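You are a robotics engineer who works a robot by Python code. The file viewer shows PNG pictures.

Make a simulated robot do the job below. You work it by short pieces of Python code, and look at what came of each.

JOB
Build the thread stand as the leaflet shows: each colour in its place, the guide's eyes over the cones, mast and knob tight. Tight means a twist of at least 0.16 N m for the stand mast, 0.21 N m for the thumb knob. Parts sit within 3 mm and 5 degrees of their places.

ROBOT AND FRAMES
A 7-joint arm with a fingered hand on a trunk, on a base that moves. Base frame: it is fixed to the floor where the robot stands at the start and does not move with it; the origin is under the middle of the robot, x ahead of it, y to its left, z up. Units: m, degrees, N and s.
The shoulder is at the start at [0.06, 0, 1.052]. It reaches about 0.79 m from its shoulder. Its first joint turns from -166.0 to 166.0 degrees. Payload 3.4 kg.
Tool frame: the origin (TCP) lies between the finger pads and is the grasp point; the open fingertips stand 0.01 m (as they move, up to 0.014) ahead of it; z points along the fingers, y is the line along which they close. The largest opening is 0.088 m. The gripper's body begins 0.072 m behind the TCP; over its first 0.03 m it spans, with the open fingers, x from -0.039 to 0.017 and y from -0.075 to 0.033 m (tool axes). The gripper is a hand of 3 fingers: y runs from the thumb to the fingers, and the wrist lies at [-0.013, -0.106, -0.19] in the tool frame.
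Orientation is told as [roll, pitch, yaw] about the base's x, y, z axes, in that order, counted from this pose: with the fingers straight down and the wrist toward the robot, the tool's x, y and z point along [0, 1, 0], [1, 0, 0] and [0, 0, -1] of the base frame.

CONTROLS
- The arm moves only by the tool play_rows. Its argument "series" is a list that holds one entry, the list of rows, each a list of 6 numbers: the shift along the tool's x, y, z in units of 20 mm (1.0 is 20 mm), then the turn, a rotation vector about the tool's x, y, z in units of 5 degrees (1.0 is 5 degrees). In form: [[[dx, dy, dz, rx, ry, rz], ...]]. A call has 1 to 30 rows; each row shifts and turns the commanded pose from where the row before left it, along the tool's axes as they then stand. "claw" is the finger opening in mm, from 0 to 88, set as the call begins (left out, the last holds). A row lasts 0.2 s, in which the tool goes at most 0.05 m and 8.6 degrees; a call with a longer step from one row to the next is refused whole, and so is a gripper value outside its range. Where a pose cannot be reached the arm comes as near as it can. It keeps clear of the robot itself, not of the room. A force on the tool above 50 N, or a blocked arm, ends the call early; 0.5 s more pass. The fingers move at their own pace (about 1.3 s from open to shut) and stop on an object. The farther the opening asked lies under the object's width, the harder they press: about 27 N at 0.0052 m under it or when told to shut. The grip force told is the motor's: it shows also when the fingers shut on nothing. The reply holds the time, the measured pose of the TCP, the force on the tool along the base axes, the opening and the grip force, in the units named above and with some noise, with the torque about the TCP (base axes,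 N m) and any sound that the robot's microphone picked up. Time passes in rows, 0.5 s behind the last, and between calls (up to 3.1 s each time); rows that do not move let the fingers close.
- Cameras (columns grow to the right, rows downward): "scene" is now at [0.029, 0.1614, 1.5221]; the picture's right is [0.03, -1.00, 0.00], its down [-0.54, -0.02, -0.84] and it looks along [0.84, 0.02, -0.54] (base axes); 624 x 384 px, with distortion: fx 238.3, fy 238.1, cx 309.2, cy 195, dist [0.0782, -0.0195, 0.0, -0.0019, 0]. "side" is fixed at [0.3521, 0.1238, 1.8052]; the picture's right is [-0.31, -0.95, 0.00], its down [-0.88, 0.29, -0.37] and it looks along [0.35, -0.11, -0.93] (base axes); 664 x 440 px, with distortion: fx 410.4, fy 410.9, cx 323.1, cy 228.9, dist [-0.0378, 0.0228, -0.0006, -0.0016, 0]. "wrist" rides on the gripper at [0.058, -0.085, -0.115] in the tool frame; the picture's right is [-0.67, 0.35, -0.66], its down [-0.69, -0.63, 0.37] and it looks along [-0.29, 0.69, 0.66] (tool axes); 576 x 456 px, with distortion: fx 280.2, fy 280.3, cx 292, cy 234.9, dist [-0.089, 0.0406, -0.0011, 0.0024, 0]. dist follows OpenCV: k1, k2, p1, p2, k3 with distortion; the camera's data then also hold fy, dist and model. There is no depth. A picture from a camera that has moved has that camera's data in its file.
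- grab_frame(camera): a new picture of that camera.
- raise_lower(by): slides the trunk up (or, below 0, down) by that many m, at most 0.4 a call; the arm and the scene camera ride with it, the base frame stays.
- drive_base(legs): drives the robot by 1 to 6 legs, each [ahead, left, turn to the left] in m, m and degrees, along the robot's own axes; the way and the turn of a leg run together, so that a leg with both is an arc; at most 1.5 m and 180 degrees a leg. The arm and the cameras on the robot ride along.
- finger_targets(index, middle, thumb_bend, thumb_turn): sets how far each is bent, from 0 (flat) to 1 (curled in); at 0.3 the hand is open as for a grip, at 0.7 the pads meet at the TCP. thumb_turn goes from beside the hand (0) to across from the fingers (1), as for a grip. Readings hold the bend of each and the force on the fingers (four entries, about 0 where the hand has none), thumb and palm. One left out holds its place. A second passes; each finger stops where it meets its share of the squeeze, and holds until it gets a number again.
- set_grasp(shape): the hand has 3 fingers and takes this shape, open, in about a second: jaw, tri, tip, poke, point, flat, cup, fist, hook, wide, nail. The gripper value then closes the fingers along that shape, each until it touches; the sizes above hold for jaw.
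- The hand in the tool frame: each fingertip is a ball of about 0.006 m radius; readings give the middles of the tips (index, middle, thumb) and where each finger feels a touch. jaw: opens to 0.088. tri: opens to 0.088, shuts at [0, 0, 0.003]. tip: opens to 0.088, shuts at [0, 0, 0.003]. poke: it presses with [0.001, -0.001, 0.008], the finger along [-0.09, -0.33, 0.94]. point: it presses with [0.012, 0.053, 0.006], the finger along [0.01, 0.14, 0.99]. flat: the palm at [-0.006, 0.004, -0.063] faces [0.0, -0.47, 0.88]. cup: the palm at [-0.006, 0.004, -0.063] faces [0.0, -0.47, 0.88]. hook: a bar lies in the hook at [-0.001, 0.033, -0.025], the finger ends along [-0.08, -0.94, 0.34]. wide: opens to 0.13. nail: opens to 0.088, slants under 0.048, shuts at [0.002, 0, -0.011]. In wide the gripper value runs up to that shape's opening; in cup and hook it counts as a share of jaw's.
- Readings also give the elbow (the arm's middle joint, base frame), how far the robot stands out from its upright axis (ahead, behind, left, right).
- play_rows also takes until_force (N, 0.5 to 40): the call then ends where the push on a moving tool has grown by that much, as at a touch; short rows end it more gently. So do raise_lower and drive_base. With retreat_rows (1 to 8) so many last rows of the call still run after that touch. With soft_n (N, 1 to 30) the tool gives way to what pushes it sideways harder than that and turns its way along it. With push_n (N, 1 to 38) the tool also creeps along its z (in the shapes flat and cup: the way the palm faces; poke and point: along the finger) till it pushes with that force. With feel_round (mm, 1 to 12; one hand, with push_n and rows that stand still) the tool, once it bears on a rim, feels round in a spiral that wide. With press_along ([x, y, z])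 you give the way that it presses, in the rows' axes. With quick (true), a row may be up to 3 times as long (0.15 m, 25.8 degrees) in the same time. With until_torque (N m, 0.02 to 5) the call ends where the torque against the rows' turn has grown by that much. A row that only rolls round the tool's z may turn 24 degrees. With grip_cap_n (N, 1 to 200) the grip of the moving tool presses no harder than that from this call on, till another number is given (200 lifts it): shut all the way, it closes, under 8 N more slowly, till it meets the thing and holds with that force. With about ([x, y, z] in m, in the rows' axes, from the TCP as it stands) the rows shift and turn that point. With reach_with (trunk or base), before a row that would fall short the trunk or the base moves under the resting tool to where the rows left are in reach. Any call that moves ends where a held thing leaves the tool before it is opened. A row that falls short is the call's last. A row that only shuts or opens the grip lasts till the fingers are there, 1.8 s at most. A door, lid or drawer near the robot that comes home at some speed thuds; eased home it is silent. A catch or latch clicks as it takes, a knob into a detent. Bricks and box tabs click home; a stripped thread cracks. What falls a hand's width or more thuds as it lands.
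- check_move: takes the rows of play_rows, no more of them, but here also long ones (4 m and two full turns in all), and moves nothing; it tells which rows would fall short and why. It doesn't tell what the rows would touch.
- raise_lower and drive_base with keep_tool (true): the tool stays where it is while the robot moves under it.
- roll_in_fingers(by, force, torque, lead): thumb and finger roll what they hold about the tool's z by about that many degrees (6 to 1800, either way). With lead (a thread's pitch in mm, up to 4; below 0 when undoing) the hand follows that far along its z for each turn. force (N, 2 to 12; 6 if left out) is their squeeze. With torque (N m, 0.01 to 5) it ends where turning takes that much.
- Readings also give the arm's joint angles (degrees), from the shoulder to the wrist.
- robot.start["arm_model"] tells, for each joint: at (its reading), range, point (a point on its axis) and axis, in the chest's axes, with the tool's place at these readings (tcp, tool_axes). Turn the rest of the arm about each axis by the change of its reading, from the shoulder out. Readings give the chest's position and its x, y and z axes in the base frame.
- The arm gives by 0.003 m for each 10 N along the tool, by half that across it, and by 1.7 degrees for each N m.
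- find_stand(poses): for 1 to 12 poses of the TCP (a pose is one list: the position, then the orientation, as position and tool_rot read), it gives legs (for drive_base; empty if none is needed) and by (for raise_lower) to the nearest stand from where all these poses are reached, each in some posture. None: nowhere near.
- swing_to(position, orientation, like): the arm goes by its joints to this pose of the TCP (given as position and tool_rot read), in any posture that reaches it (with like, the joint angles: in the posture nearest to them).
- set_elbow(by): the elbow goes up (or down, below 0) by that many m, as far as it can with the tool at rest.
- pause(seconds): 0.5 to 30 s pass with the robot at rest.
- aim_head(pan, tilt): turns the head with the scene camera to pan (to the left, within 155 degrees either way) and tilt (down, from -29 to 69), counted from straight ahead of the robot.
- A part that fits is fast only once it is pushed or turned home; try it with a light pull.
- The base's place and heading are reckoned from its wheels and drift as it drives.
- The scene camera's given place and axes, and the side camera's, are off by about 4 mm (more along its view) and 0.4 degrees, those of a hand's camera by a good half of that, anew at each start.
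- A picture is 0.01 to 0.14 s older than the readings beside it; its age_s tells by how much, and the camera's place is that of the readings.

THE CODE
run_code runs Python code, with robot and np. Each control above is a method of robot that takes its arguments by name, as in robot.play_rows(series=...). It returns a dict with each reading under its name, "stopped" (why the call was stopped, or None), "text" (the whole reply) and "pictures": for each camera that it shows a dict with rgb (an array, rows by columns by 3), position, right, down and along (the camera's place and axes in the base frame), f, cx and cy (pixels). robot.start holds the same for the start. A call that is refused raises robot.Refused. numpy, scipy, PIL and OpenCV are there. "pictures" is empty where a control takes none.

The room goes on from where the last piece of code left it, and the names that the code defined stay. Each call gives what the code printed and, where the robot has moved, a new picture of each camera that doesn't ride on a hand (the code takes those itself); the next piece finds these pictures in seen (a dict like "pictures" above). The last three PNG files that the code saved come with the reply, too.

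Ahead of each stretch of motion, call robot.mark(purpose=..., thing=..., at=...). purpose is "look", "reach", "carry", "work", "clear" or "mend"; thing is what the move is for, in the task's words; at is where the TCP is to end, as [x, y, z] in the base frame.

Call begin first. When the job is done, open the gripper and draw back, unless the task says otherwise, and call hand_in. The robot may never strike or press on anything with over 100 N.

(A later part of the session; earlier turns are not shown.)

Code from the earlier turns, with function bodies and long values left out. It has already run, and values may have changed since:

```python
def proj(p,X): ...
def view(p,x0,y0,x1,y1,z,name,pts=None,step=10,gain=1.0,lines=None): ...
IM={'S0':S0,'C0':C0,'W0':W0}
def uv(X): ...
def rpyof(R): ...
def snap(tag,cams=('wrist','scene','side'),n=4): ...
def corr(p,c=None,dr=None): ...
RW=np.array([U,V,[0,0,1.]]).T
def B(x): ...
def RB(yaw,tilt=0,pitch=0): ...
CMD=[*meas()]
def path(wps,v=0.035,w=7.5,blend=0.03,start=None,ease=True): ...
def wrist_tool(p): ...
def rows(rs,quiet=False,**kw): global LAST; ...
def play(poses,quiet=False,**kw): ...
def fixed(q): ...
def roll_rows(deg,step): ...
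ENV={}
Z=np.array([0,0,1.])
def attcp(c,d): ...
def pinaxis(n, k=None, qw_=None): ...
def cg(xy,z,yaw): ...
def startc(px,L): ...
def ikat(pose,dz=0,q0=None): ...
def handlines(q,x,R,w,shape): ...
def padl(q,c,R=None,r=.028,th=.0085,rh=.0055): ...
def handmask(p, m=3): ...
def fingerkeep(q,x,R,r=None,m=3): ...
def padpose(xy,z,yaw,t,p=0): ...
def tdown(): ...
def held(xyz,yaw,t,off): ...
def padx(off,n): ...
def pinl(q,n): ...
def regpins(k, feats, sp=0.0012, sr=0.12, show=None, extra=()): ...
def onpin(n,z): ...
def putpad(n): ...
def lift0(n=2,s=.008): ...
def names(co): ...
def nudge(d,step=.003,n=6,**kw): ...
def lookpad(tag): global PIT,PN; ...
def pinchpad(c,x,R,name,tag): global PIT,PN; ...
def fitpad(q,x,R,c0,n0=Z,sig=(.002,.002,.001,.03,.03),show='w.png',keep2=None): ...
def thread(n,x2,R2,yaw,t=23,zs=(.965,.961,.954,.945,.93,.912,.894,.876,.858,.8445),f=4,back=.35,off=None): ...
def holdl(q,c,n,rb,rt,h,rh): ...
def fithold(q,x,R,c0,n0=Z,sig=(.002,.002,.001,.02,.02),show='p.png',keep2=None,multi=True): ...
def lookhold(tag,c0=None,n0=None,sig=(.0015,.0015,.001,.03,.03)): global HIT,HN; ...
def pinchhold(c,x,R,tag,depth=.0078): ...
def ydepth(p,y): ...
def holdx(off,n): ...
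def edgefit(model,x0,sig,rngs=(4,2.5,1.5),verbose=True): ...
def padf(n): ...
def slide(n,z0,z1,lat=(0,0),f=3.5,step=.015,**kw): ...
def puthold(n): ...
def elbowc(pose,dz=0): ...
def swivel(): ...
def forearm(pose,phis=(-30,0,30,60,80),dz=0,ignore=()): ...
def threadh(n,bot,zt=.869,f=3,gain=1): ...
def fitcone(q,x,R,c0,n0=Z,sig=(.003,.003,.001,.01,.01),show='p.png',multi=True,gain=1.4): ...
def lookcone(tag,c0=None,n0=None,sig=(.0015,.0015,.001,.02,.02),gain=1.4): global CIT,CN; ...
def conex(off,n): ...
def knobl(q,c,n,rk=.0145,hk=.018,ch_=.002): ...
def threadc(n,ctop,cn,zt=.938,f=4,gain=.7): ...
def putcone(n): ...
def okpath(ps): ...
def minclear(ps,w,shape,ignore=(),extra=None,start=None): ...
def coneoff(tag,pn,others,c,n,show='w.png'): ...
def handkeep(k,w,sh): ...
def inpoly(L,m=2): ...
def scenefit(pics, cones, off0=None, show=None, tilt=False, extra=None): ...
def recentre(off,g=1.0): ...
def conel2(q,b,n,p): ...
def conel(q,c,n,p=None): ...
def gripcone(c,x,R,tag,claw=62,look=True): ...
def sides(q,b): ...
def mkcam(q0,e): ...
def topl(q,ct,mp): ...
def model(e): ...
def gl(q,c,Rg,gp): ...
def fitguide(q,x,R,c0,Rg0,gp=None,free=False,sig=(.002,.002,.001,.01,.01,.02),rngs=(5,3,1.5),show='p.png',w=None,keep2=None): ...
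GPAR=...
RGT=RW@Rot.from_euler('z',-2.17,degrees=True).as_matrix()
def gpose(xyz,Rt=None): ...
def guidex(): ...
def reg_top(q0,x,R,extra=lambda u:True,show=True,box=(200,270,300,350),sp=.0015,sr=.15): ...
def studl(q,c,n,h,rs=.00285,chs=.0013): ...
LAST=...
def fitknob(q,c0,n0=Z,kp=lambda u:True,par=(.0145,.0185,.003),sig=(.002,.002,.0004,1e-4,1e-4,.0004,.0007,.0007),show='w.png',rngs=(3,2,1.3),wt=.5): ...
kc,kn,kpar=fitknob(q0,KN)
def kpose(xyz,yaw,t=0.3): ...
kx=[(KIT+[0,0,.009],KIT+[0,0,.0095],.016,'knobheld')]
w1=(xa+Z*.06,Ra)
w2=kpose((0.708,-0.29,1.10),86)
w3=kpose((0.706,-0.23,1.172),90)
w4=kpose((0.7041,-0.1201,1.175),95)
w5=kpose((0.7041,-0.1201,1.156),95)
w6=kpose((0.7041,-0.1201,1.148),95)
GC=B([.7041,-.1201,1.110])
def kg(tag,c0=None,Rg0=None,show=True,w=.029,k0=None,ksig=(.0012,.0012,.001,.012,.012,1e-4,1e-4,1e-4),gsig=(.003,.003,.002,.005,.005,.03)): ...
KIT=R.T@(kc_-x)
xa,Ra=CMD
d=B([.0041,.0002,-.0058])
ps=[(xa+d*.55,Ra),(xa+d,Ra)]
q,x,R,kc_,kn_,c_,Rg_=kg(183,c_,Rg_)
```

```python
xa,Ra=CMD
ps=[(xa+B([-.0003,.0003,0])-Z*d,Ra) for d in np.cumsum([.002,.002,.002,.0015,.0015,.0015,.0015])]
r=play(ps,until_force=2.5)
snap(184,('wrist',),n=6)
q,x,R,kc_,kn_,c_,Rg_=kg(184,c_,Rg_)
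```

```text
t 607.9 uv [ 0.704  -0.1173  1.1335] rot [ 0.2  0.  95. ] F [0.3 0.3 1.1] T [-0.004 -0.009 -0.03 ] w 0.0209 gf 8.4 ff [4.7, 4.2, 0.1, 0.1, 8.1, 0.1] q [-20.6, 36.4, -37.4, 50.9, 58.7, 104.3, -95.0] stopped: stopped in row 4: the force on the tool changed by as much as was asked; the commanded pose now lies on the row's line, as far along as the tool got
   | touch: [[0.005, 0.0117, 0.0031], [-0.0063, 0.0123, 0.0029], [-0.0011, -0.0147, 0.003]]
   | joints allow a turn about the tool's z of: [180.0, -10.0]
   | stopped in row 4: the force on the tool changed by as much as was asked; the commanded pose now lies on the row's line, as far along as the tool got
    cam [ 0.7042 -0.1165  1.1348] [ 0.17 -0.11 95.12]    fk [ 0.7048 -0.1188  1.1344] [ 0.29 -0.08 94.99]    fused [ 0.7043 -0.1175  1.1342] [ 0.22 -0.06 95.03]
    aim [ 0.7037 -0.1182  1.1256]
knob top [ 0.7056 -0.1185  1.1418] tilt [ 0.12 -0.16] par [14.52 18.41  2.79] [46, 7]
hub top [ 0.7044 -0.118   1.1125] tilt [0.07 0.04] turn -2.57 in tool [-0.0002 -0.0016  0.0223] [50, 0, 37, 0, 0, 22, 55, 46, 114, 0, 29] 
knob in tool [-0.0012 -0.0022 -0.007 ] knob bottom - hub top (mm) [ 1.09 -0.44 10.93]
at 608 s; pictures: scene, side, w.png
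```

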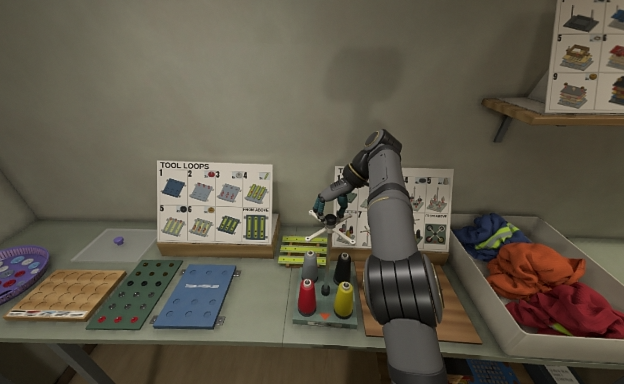

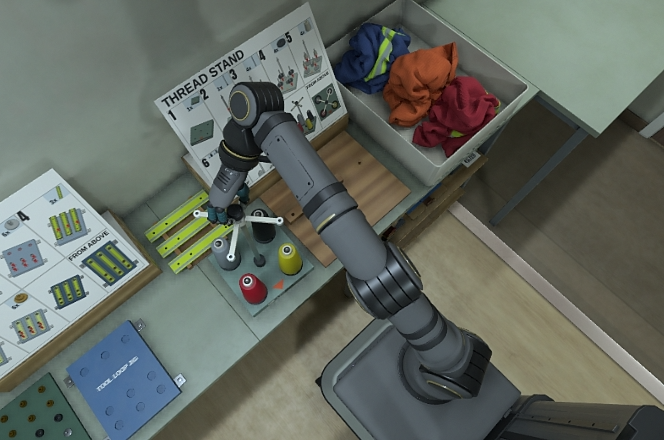

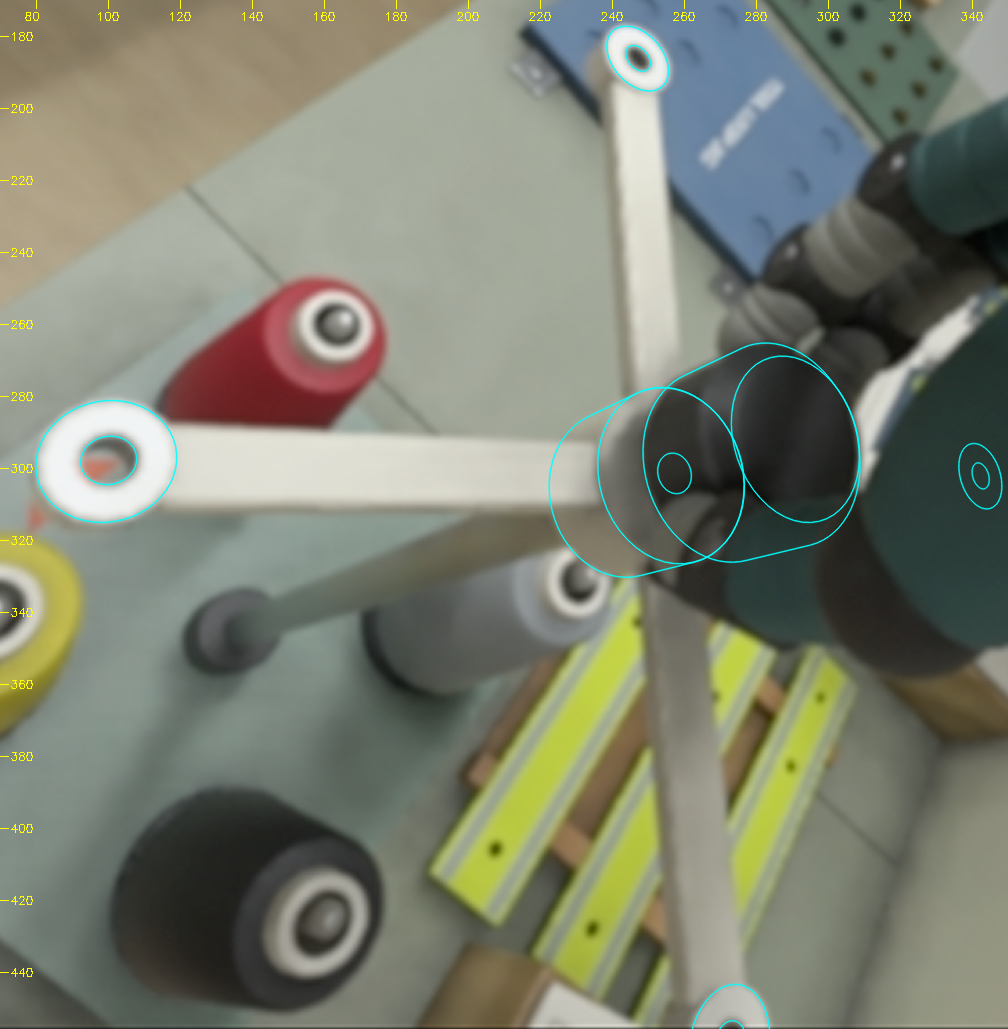

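```python
xa,Ra=CMD
ps=[(xa+B([-.0013,-.0002,0])*f,Ra) for f in (.4,.8,1,1,1)]
r=play(ps,push_n=3)
snap(185,('wrist',),n=6)
q,x,R,kc_,kn_,c_,Rg_=kg(185,c_,Rg_)
```

```text
t 609.3 uv [ 0.7037 -0.1187  1.1312] rot [ 0.3  0.  95. ] F [-0.2 -1.  -0.7] T [-0.027  0.012 -0.02 ] w 0.0209 gf 8.8 ff [4.8, 3.9, 0.0, 0.1, 8.1, 0.1] q [-21.1, 35.8, -37.5, 52.4, 58.2, 103.8, -95.7] stopped: None
   | mean force: [-0.21, -0.14, 0.48]
   | touch: [[0.0048, 0.0103, 0.0028], [-0.0062, 0.0113, 0.0028], [-0.0008, -0.0153, 0.004]]
   | joints allow a turn about the tool's z of: [190.0, -10.0]
    cam [ 0.7028 -0.1186  1.1309] [ 0.25 -0.06 95.1 ]    fk [ 0.7032 -0.1195  1.1318] [ 0.33 -0.05 95.07]    fused [ 0.7033 -0.1189  1.1313] [ 0.29 -0.04 95.05]
    aim [ 0.703  -0.1177  1.1342]
knob top [ 0.7041 -0.1206  1.138 ] tilt [ 0.25 -0.07] par [14.52 18.42  2.79] [46, 7]
hub top [ 0.7047 -0.1192  1.1111] tilt [0.11 0.08] turn -2.61 in tool [-0.0019 -0.0008  0.0198] [40, 0, 32, 0, 0, 22, 55, 46, 107, 0, 29] 
knob in tool [-0.0011 -0.0022 -0.0071] knob bottom - hub top (mm) [-0.68 -1.47  8.42]
at 609 s; pictures: scene, side, w.png
```

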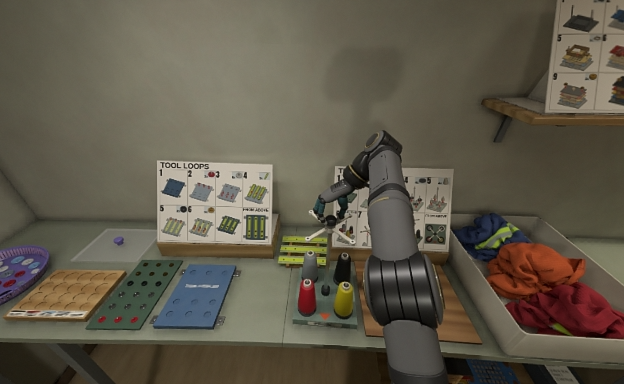

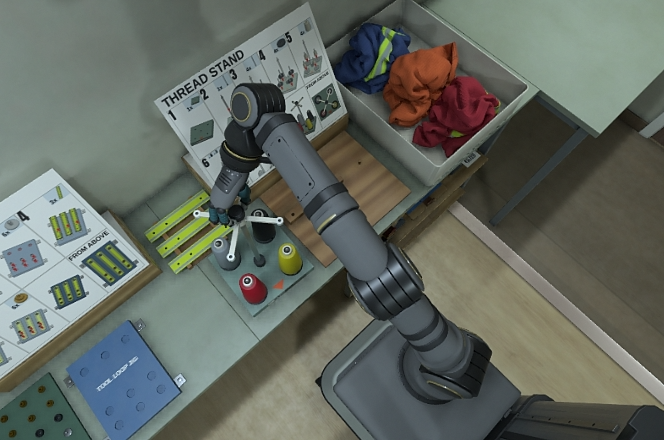

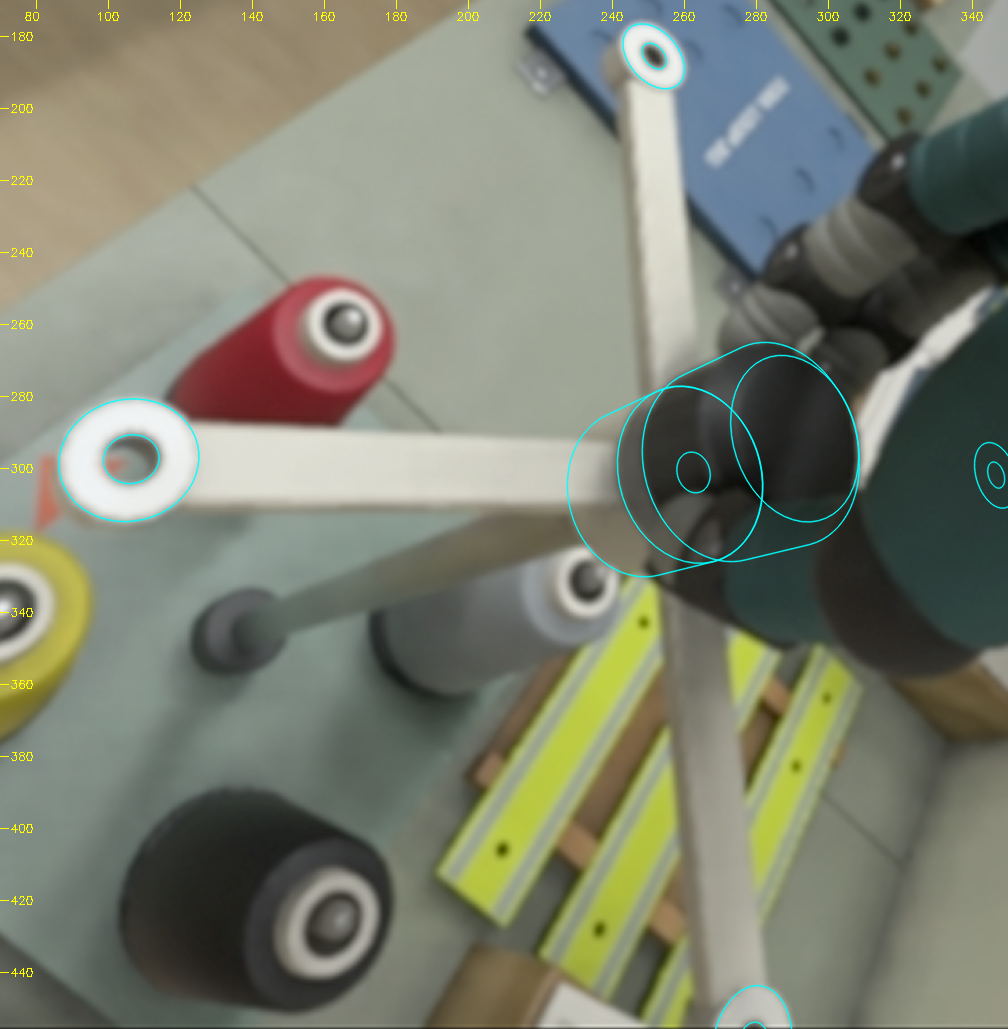

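```python
xa,Ra=CMD
ps=[(xa+B([.0001,.0003,0])-Z*d,Ra) for d in np.cumsum([.0012]*6)]
r=play(ps,until_force=3)
snap(186,('wrist',),n=6)
q,x,R,kc_,kn_,c_,Rg_=kg(186,c_,Rg_)
```

```text
t 610.9 uv [ 0.7022 -0.1188  1.1269] rot [ 0.2  0.  95. ] F [ 0.6 -1.4  3.3] T [ 0.005 -0.013 -0.01 ] w 0.0209 gf 8.9 ff [4.3, 3.9, 0.0, 0.0, 8.9, 0.1] q [-21.6, 35.3, -37.5, 53.9, 57.7, 102.9, -96.3] stopped: stopped in row 6: the force on the tool changed by as much as was asked; the commanded pose now lies on the row's line, as far along as the tool got
   | touch: [[0.0051, 0.011, 0.0033], [-0.0061, 0.012, 0.0029], [-0.0002, -0.0144, 0.003]]
   | joints allow a turn about the tool's z of: [190.0, -10.0]
   | stopped in row 6: the force on the tool changed by as much as was asked; the commanded pose now lies on the row's line, as far along as the tool got
    cam [ 0.7034 -0.1188  1.1285] [ 0.24  0.1  95.04]    fk [ 0.7028 -0.1197  1.1282] [ 0.23  0.   94.92]    fused [ 0.7028 -0.1191  1.1279] [ 0.22  0.04 94.98]
    aim [ 0.7034 -0.1186  1.1241]
knob top [ 0.7046 -0.121   1.1355] tilt [0.24 0.28] par [14.51 18.42  2.8 ] [40, 9]
hub top [ 0.7058 -0.1193  1.1124] tilt [0.12 0.18] turn -2.64 in tool [-0.0025 -0.0007  0.016 ] [13, 0, 24, 0, 0, 22, 55, 46, 112, 0, 26] 
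knob in tool [-0.001  -0.0023 -0.007 ] knob bottom - hub top (mm) [-1.28 -1.75  4.62]
at 611 s; pictures: scene, side, w.png
```

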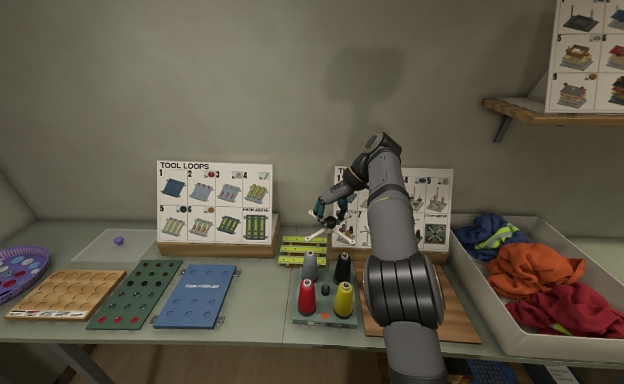

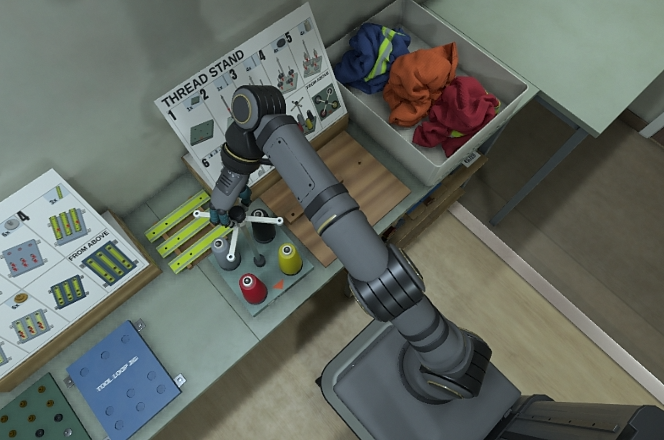

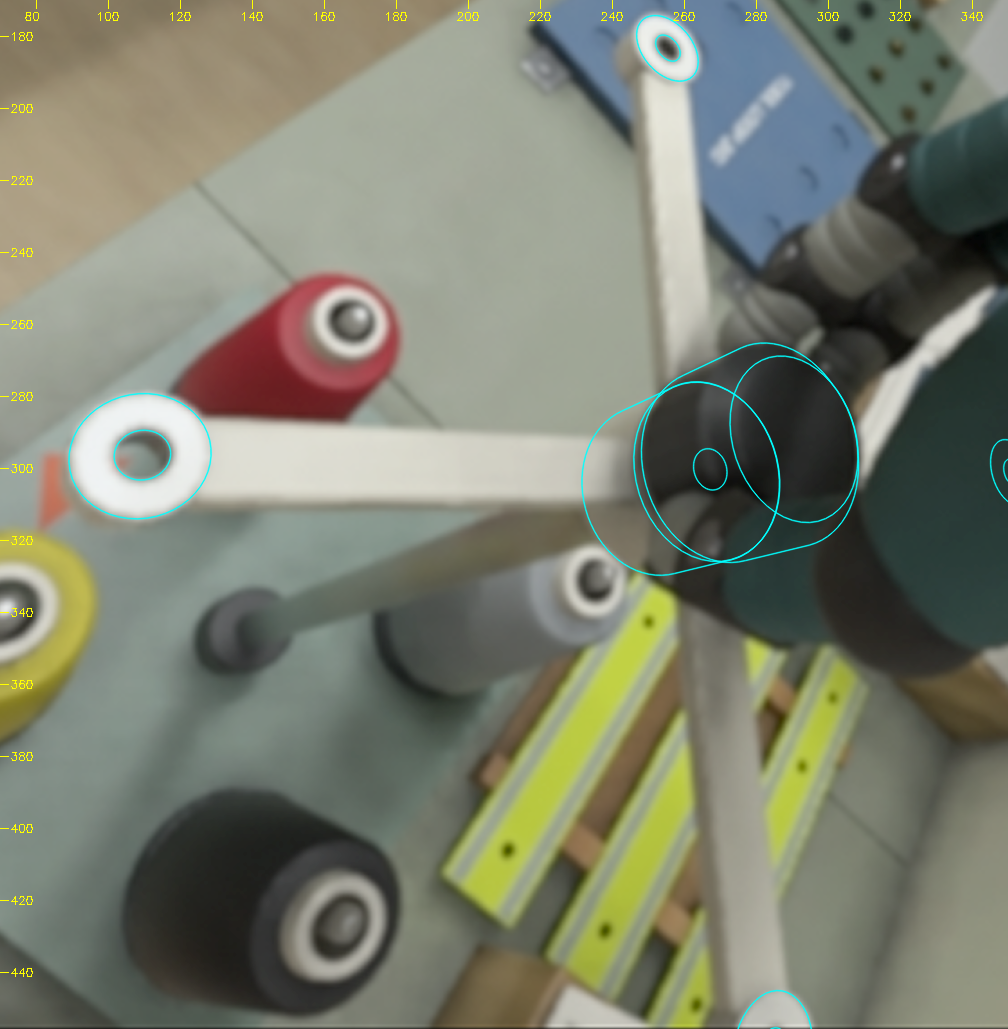

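```python
GA=np.array([-.0008,-.002,.003])
robot.mark(purpose='work',thing='screw the thumb knob down on the mast stud',at=list(map(float,B([.7041,-.1201,1.125]))))
r=rows(roll_rows(184,14),about=GA.tolist(),push_n=2.5,soft_n=2.5,until_torque=0.11)
print(uv(CMD[0]+CMD[1]@GA))
snap(187,n=6)
q,x,R,kc_,kn_,c_,Rg_=kg(187,GC,Rg_)
```

```text
t 614.6 uv [ 0.7053 -0.122   1.1249] rot [  0.3   0.  -89.2] F [3.3 2.2 5.6] T [0.   0.   0.03] w 0.022 gf 8.5 ff [5.1, 4.1, 0.1, 0.0, 9.9, 0.0] q [-49.7, 46.6, -58.3, 44.1, 1.4, 107.2, 91.6] stopped: None
   | touch: [[0.0049, 0.0112, 0.0032], [-0.0071, 0.0118, 0.0029], [-0.0004, -0.0145, 0.0022]]
   | joints allow a turn about the tool's z of: [0.0, -200.0]
    cam [ 0.7049 -0.1202  1.1256] [  0.3    0.09 -89.23]    fk [ 0.7051 -0.1218  1.1267] [  0.38   0.12 -89.31]    fused [ 0.7051 -0.1213  1.1257] [  0.33   0.07 -89.25]
[ 0.7043 -0.1193  1.1227]
knob top [ 0.7043 -0.1161  1.1315] tilt [-0.04 -0.32] par [14.52 18.43  2.79] [52, 0]
hub top [ 0.7037 -0.118   1.1113] tilt [ 0.1  -0.04] turn -2.8 in tool [-0.0012 -0.0022  0.0143] [0, 0, 48, 49, 123, 0, 29, 0, 0, 23, 57] 
knob in tool [-0.0005 -0.0041 -0.0059] knob bottom - hub top (mm) [0.58 2.06 1.83]
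at 615 s; pictures: scene, side, w.png
```

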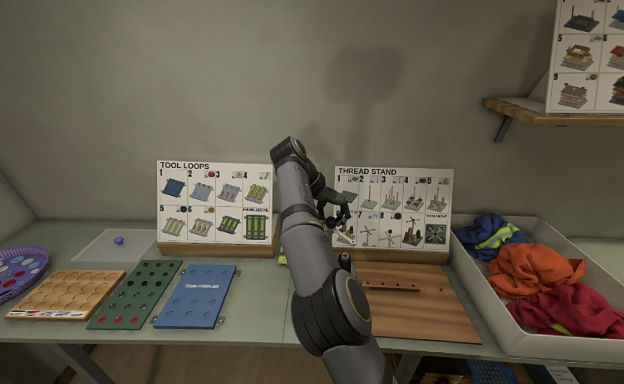

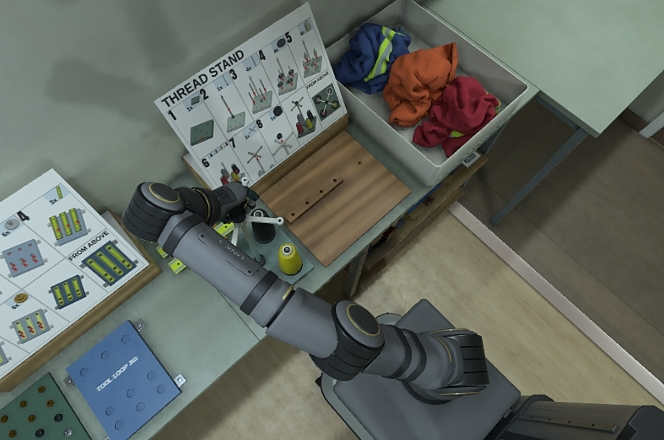

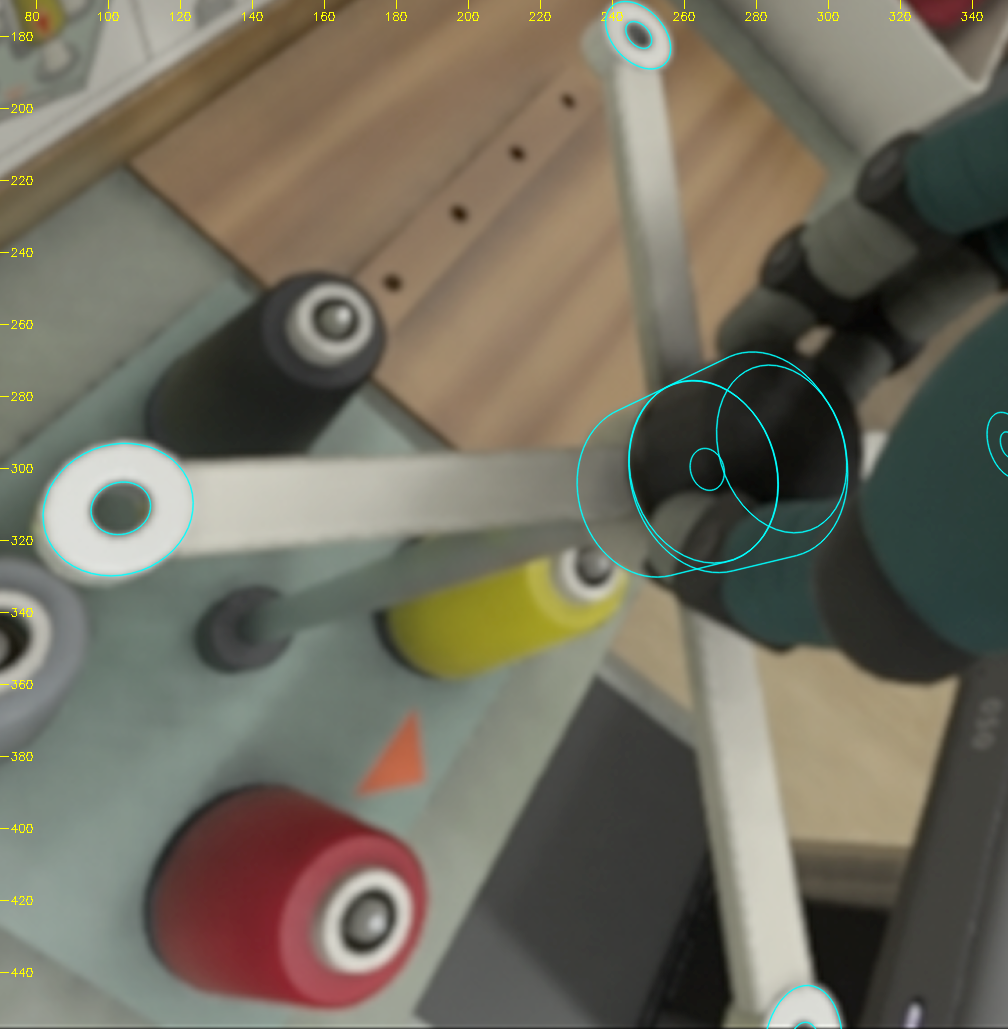

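```python
k0=x+R@np.array([-.001,-.0023,-.007])
view(q,225,255,320,340,10,'p.png',step=10,gain=2.6,lines=knobl(q,k0,Z,*kpar))
view(q,225,255,320,340,10,'w.png',step=10,gain=2.6)
```

```text
at 615 s; pictures: p.png, w.png
```

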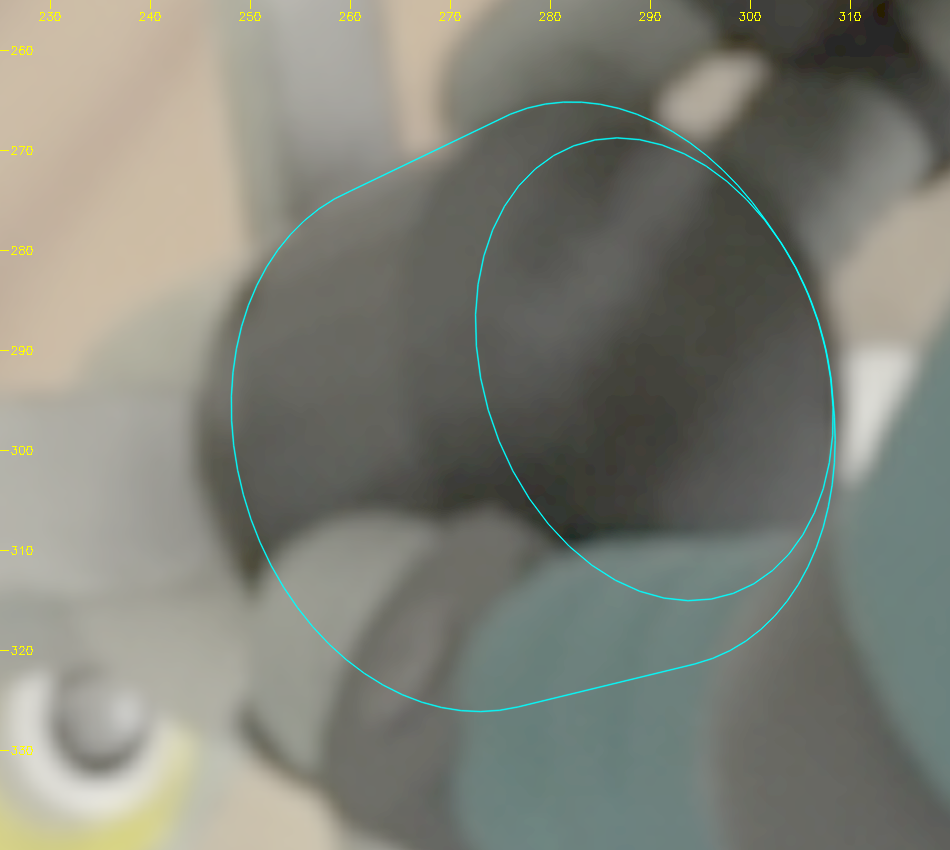

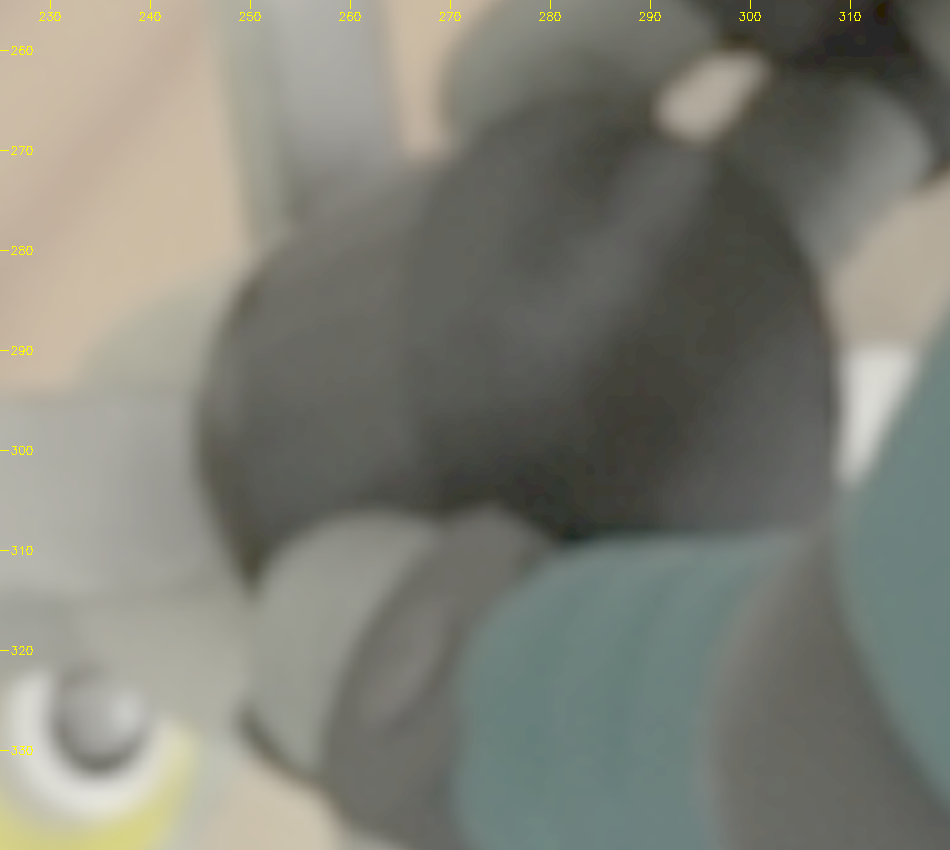

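```python
def wback(tgt,yaw=95,claw=38):
    x_,R_=CMD;y0=rpyof(RW.T@R_)[2];back=yaw-y0
    Rt=RB(yaw,0.2,0);e=B(tgt)-(x_+R_@GA)
    n=int(np.ceil((back-16)/22));rs=[[0]*6,list(np.r_[R_.T@e/0.02,0,0,-8/5])]+[[0,0,0,0,0,-(back-16)/n/5]]*n+[[0,0,0,0,0,-8/5]]
    return rows(rs,claw=claw,about=GA.tolist())
r=wback([0.7041,-0.1212,1.1262])
print(uv(CMD[0]+CMD[1]@GA),r['fingertips'])
snap(188,n=6)
p=IM['W188'];q=fixed(corr(p));x,R=wrist_tool(p)
def hubfit(tag,Rg0,show=True):
    p=IM['W%d'%tag];q=fixed(corr(p));x,R=wrist_tool(p)
    out=inpoly(knobl(q,GC+Z*.021,Z,.018,.03,.002)[0],2)
    c_,Rg_,_=fitguide(q,x,R,GC+Z*.001,Rg0,sig=(.003,.003,.002,.004,.004,.03),rngs=(6,4,2.5,1.5),show=None,keep2=out)
    if show:
        view(q,70,170,350,456,3.6,'w.png',step=20,gain=1.3,lines=[l for _,l in gl(q,c_,Rg_,GPAR)])
        view(q,225,250,325,345,10,'p.png',step=10,gain=2.2,lines=knobl(q,c_+Z*(.0184+.003),Z,*kpar))
    return q,x,R,c_,Rg_
q,x,R,c_,Rg_=hubfit(188,Rg_)
```

```text
t 618.5 uv [ 0.7015 -0.1186  1.1283] rot [ 0.1 -0.1 95.2] F [-0.4 -0.  -0.1] T [ 0.009 -0.004 -0.01 ] w 0.0375 gf 0.0 ff [0.0, 0.0, 0.1, 0.1, 0.1, 0.0] q [-18.6, 34.0, -31.5, 54.2, 54.2, 101.7, -95.9] stopped: None
   | joints allow a turn about the tool's z of: [190.0, -10.0]
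    cam [ 0.7017 -0.1194  1.1265] [ 0.1  -0.06 95.37]    fk [ 0.7024 -0.1202  1.1284] [ 0.19 -0.15 95.35]    fused [ 0.7019 -0.1194  1.1277] [ 0.13 -0.1  95.3 ]
[ 0.7028 -0.1213  1.1247] [[0.008, 0.0242, 0.003], [-0.0081, 0.0238, 0.0032], [0.0001, -0.0255, 0.0031]]
hub top [ 0.7049 -0.1193  1.1102] tilt [0.05 0.08] turn -2.59 in tool [-0.0031 -0.0002  0.0163] [0, 0, 0, 0, 0, 22, 55, 46, 114, 0, 26]
at 619 s; pictures: scene, side, w.png, p.png
```

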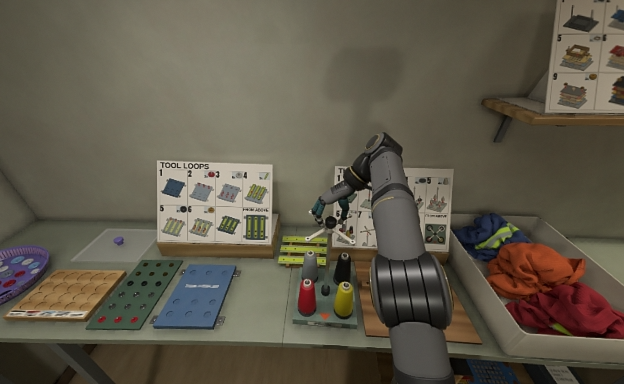

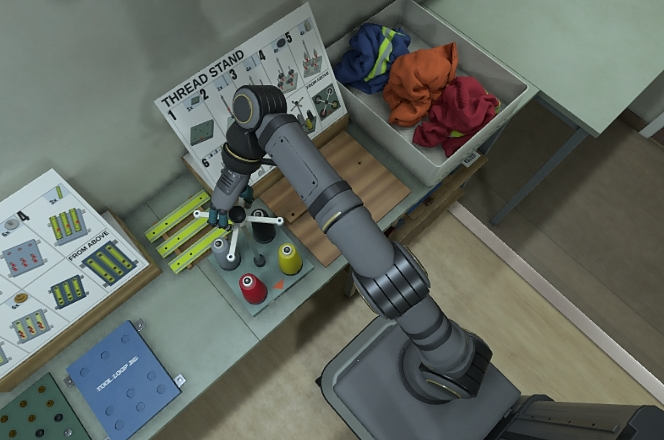

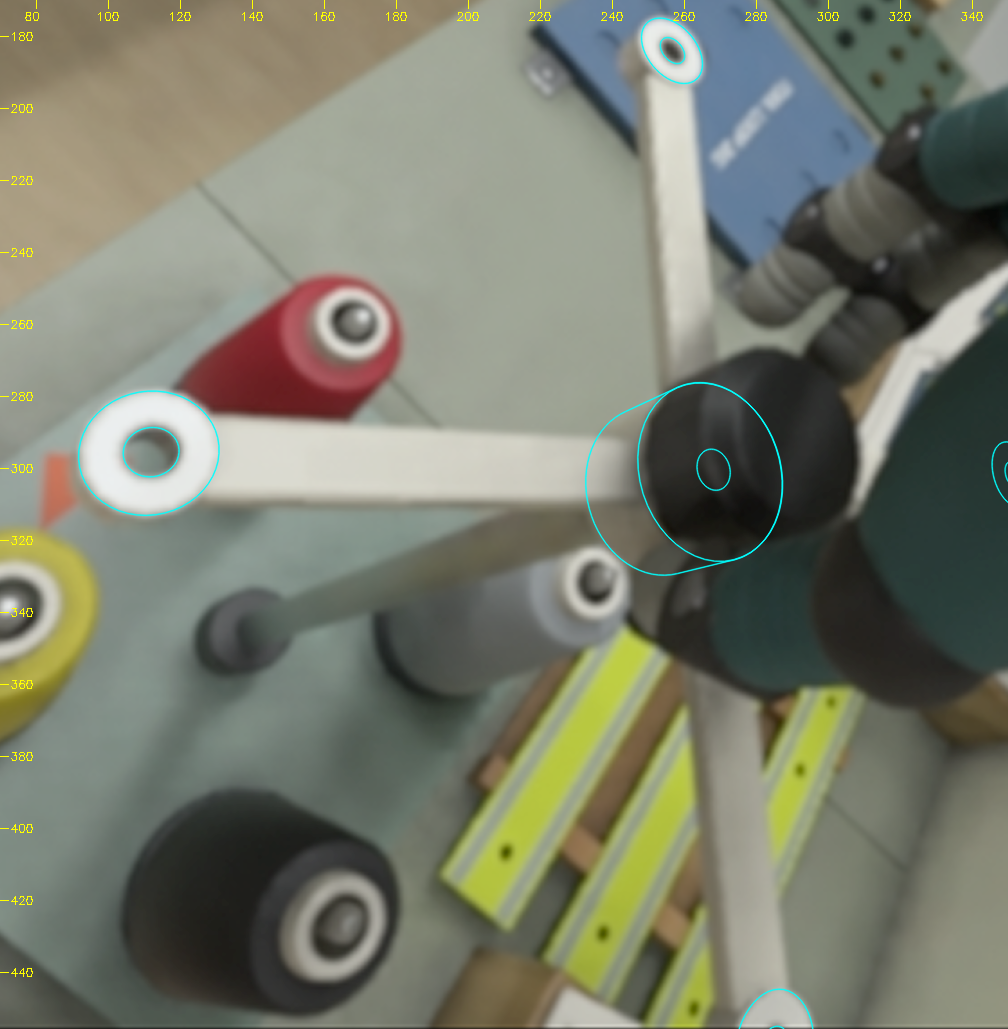

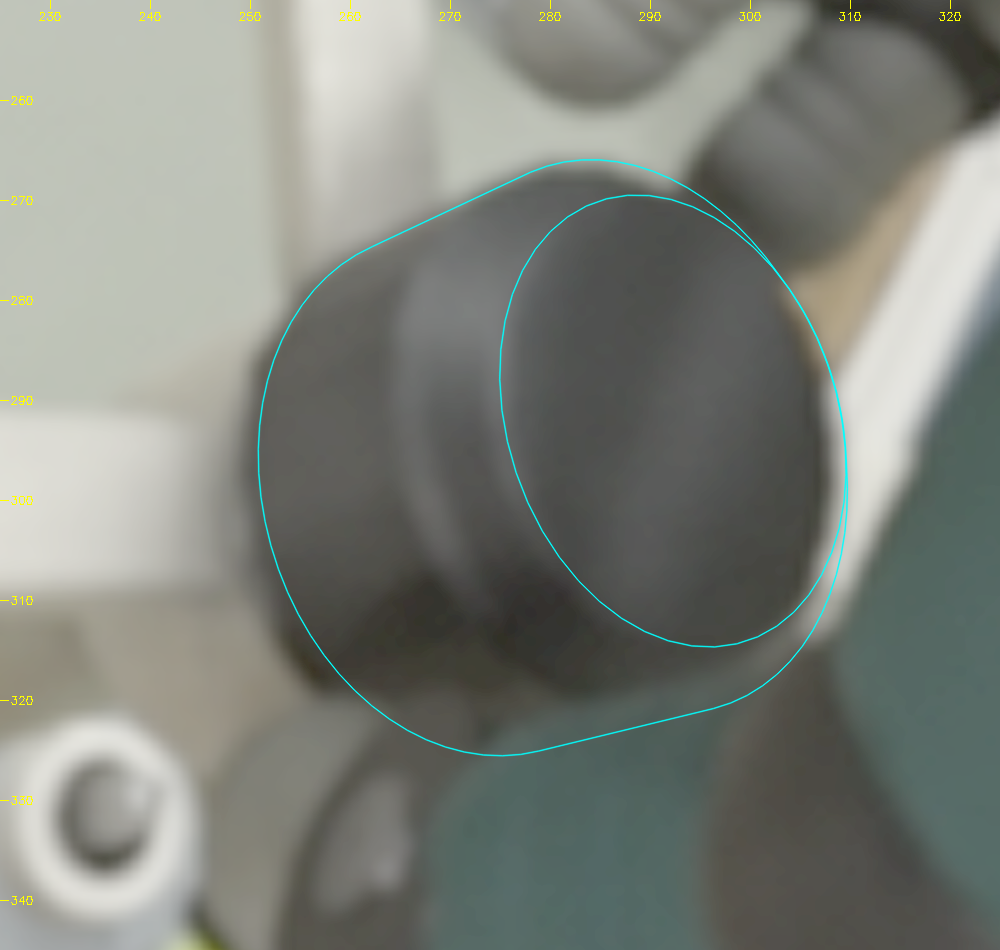

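```python
GA=np.array([-.0022,-.0008,.003])
def fstroke(deg=184,tq=.11,pre=None,cap=10,step=16):
    rs=[[0]*6 if pre is None else list(np.r_[np.array(pre)/.02,0,0,0])]+([[0]*6] if pre is not None else [])+roll_rows(deg,step)
    r=rows(rs,about=GA.tolist(),claw=0,grip_cap_n=cap,soft_n=2.5,until_torque=tq)
    print('axis',uv(CMD[0]+CMD[1]@GA),r['fingertips']);return r
r=fstroke()
snap(189,('wrist',),n=6)
q,x,R,c_,Rg_=hubfit(189,Rg_)
```

```text
t 622.9 uv [ 0.7067 -0.1196  1.1273] rot [  0.    0.2 -88.5] F [ 2.1 -0.  -0.3] T [-0.053 -0.02   0.06 ] w 0.02 gf 9.8 ff [5.6, 4.2, 0.1, 0.1, 8.7, 0.1] q [-45.4, 44.1, -46.3, 42.3, -6.6, 108.1, 94.2] stopped: None
   | touch: [[0.0059, 0.0113, 0.0038], [-0.0072, 0.0131, 0.0027], [-0.0022, -0.0137, 0.0021]]
   | joints allow a turn about the tool's z of: [0.0, -200.0]
    cam [ 0.7071 -0.12    1.1292] [ -0.06   0.39 -88.49]    fk [ 0.708  -0.1208  1.1285] [ -0.06   0.26 -88.51]    fused [ 0.7073 -0.1201  1.1283] [ -0.04   0.28 -88.5 ]
axis [ 0.705  -0.1194  1.1253] [[0.0079, 0.0141, 0.0039], [-0.0083, 0.0172, 0.0027], [-0.0011, -0.0176, 0.0019]]
hub top [ 0.7041 -0.1189  1.1132] tilt [ 0.1  -0.13] turn -2.7 in tool [-0.0029 -0.001   0.016 ] [0, 0, 0, 47, 120, 3, 31, 0, 0, 22, 56]
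at 623 s; pictures: scene, side, w.png, p.png
```

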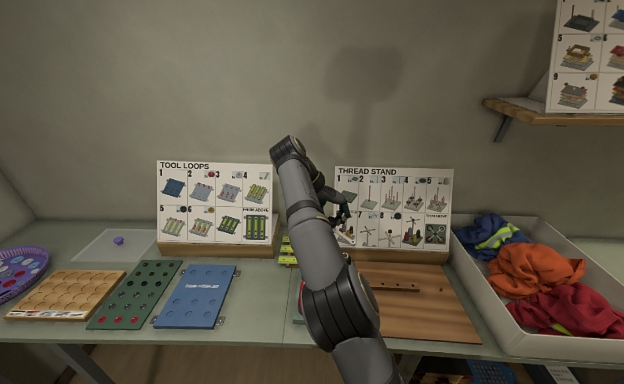

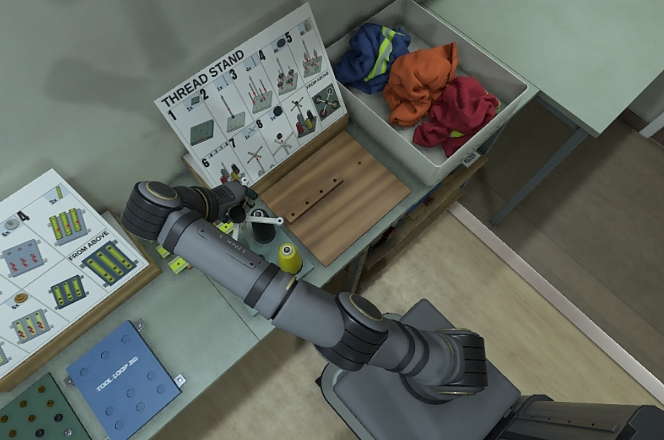

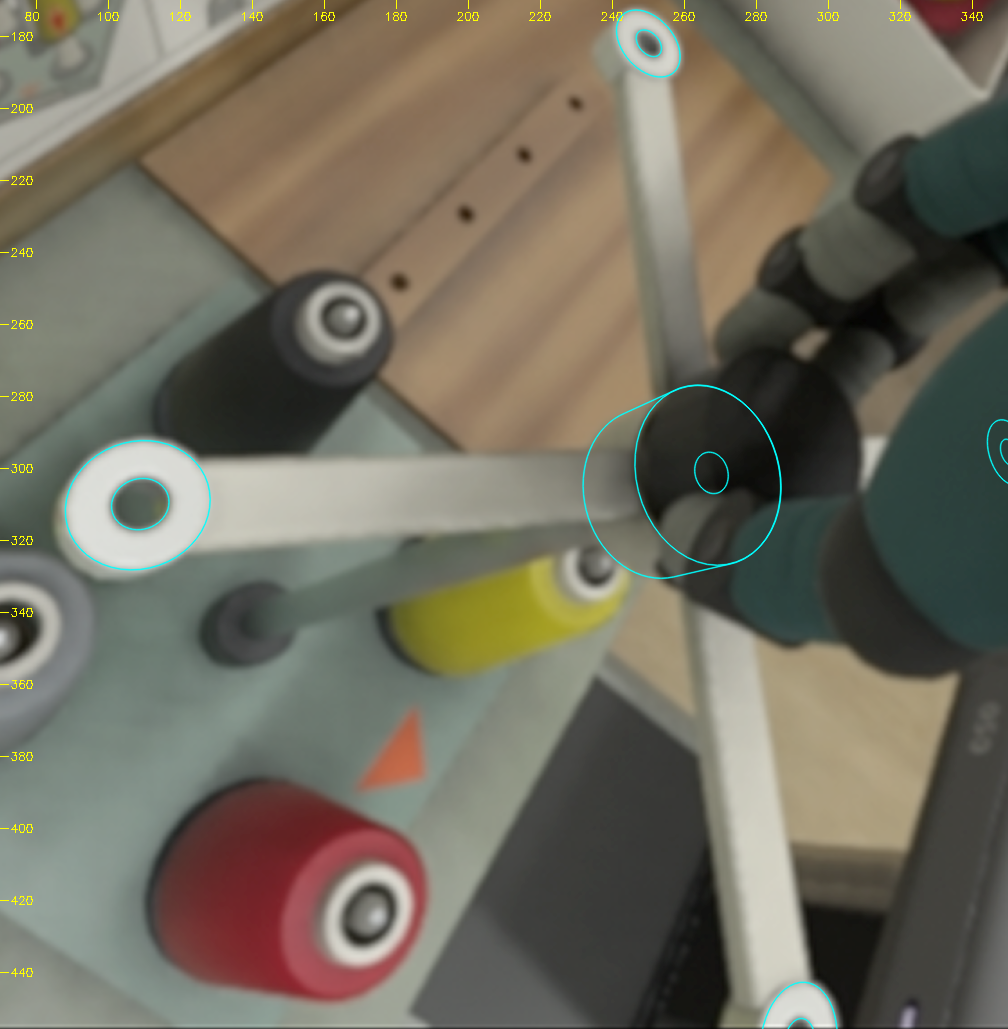

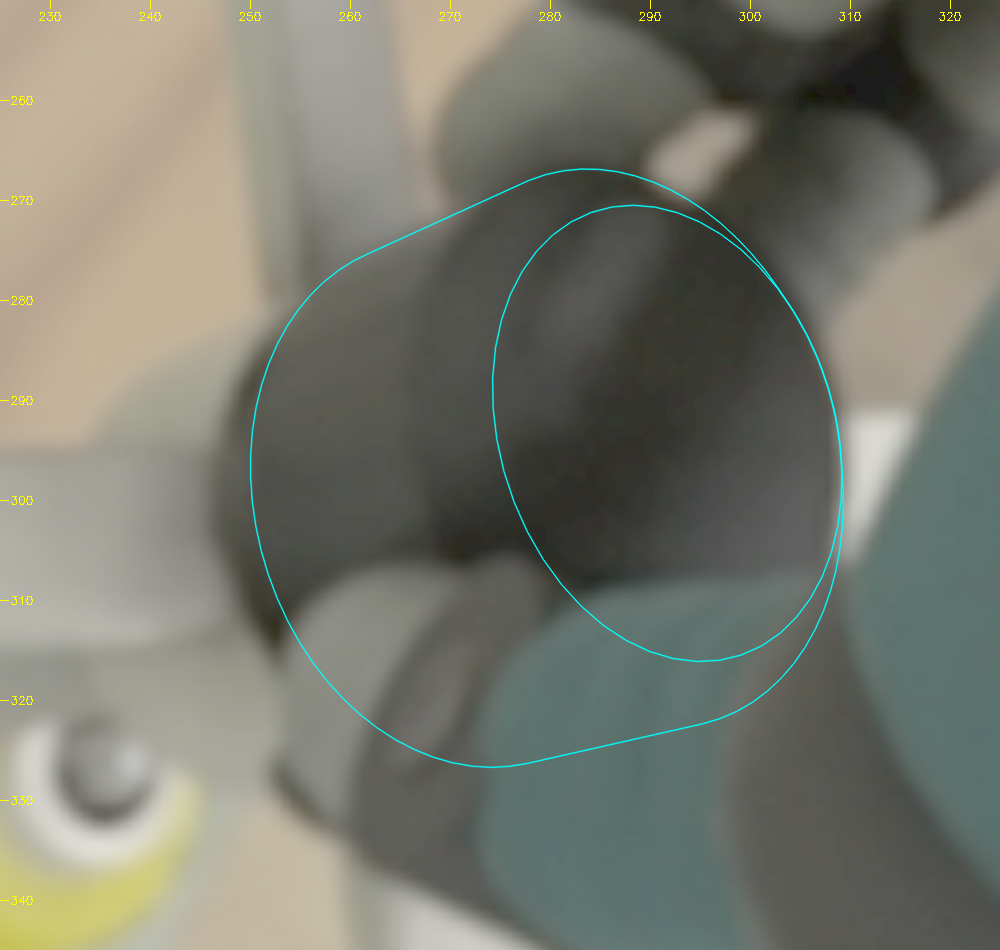

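```python
import io,contextlib
def knobh(tag,off=(-.0004,-.00045),tips=None,verbose=True):
    with contextlib.redirect_stdout(io.StringIO()): q,x,R,c_,Rg2=hubfit(tag,RGT,show=False)
    top0=c_+B([off[0],off[1],0])
    m=proj(q,(top0+Z*.021)[None])[0]
    kp=lambda u:(u[0]>m[0]+12 and u[1]<m[1]+10 and u[1]>m[1]-10)
    def model(e): return [(q,knobl(q,top0+Z*e[0],Z,*kpar)[0],kp,1)]
    e,E=edgefit(model,[.021],[.003],rngs=(3,2,1.3),verbose=False)
    if verbose: print(tag,'knob top over hub %.2f mm'%(e[0]*1e3),len(E[0]),'hub in tool',(R.T@(c_-x)).round(4),'turn %.2f'%np.degrees(np.arctan2(*(RW.T@Rg2)[[1,0],0])))
    return e[0]
for t_ in (185,186,187,188,189): knobh(t_)
```

```text
185 knob top over hub 21.00 mm 0 hub in tool [-0.0019 -0.0007  0.0197] turn -2.61
186 knob top over hub 22.17 mm 21 hub in tool [-0.0025 -0.0006  0.016 ] turn -2.65
187 knob top over hub 21.85 mm 21 hub in tool [-0.0012 -0.0022  0.0143] turn -2.78
188 knob top over hub 21.55 mm 20 hub in tool [-0.0031 -0.0002  0.0163] turn -2.59
189 knob top over hub 21.38 mm 21 hub in tool [-0.0029 -0.001   0.016 ] turn -2.69
at 623 s; pictures: none, as the robot has not moved
```

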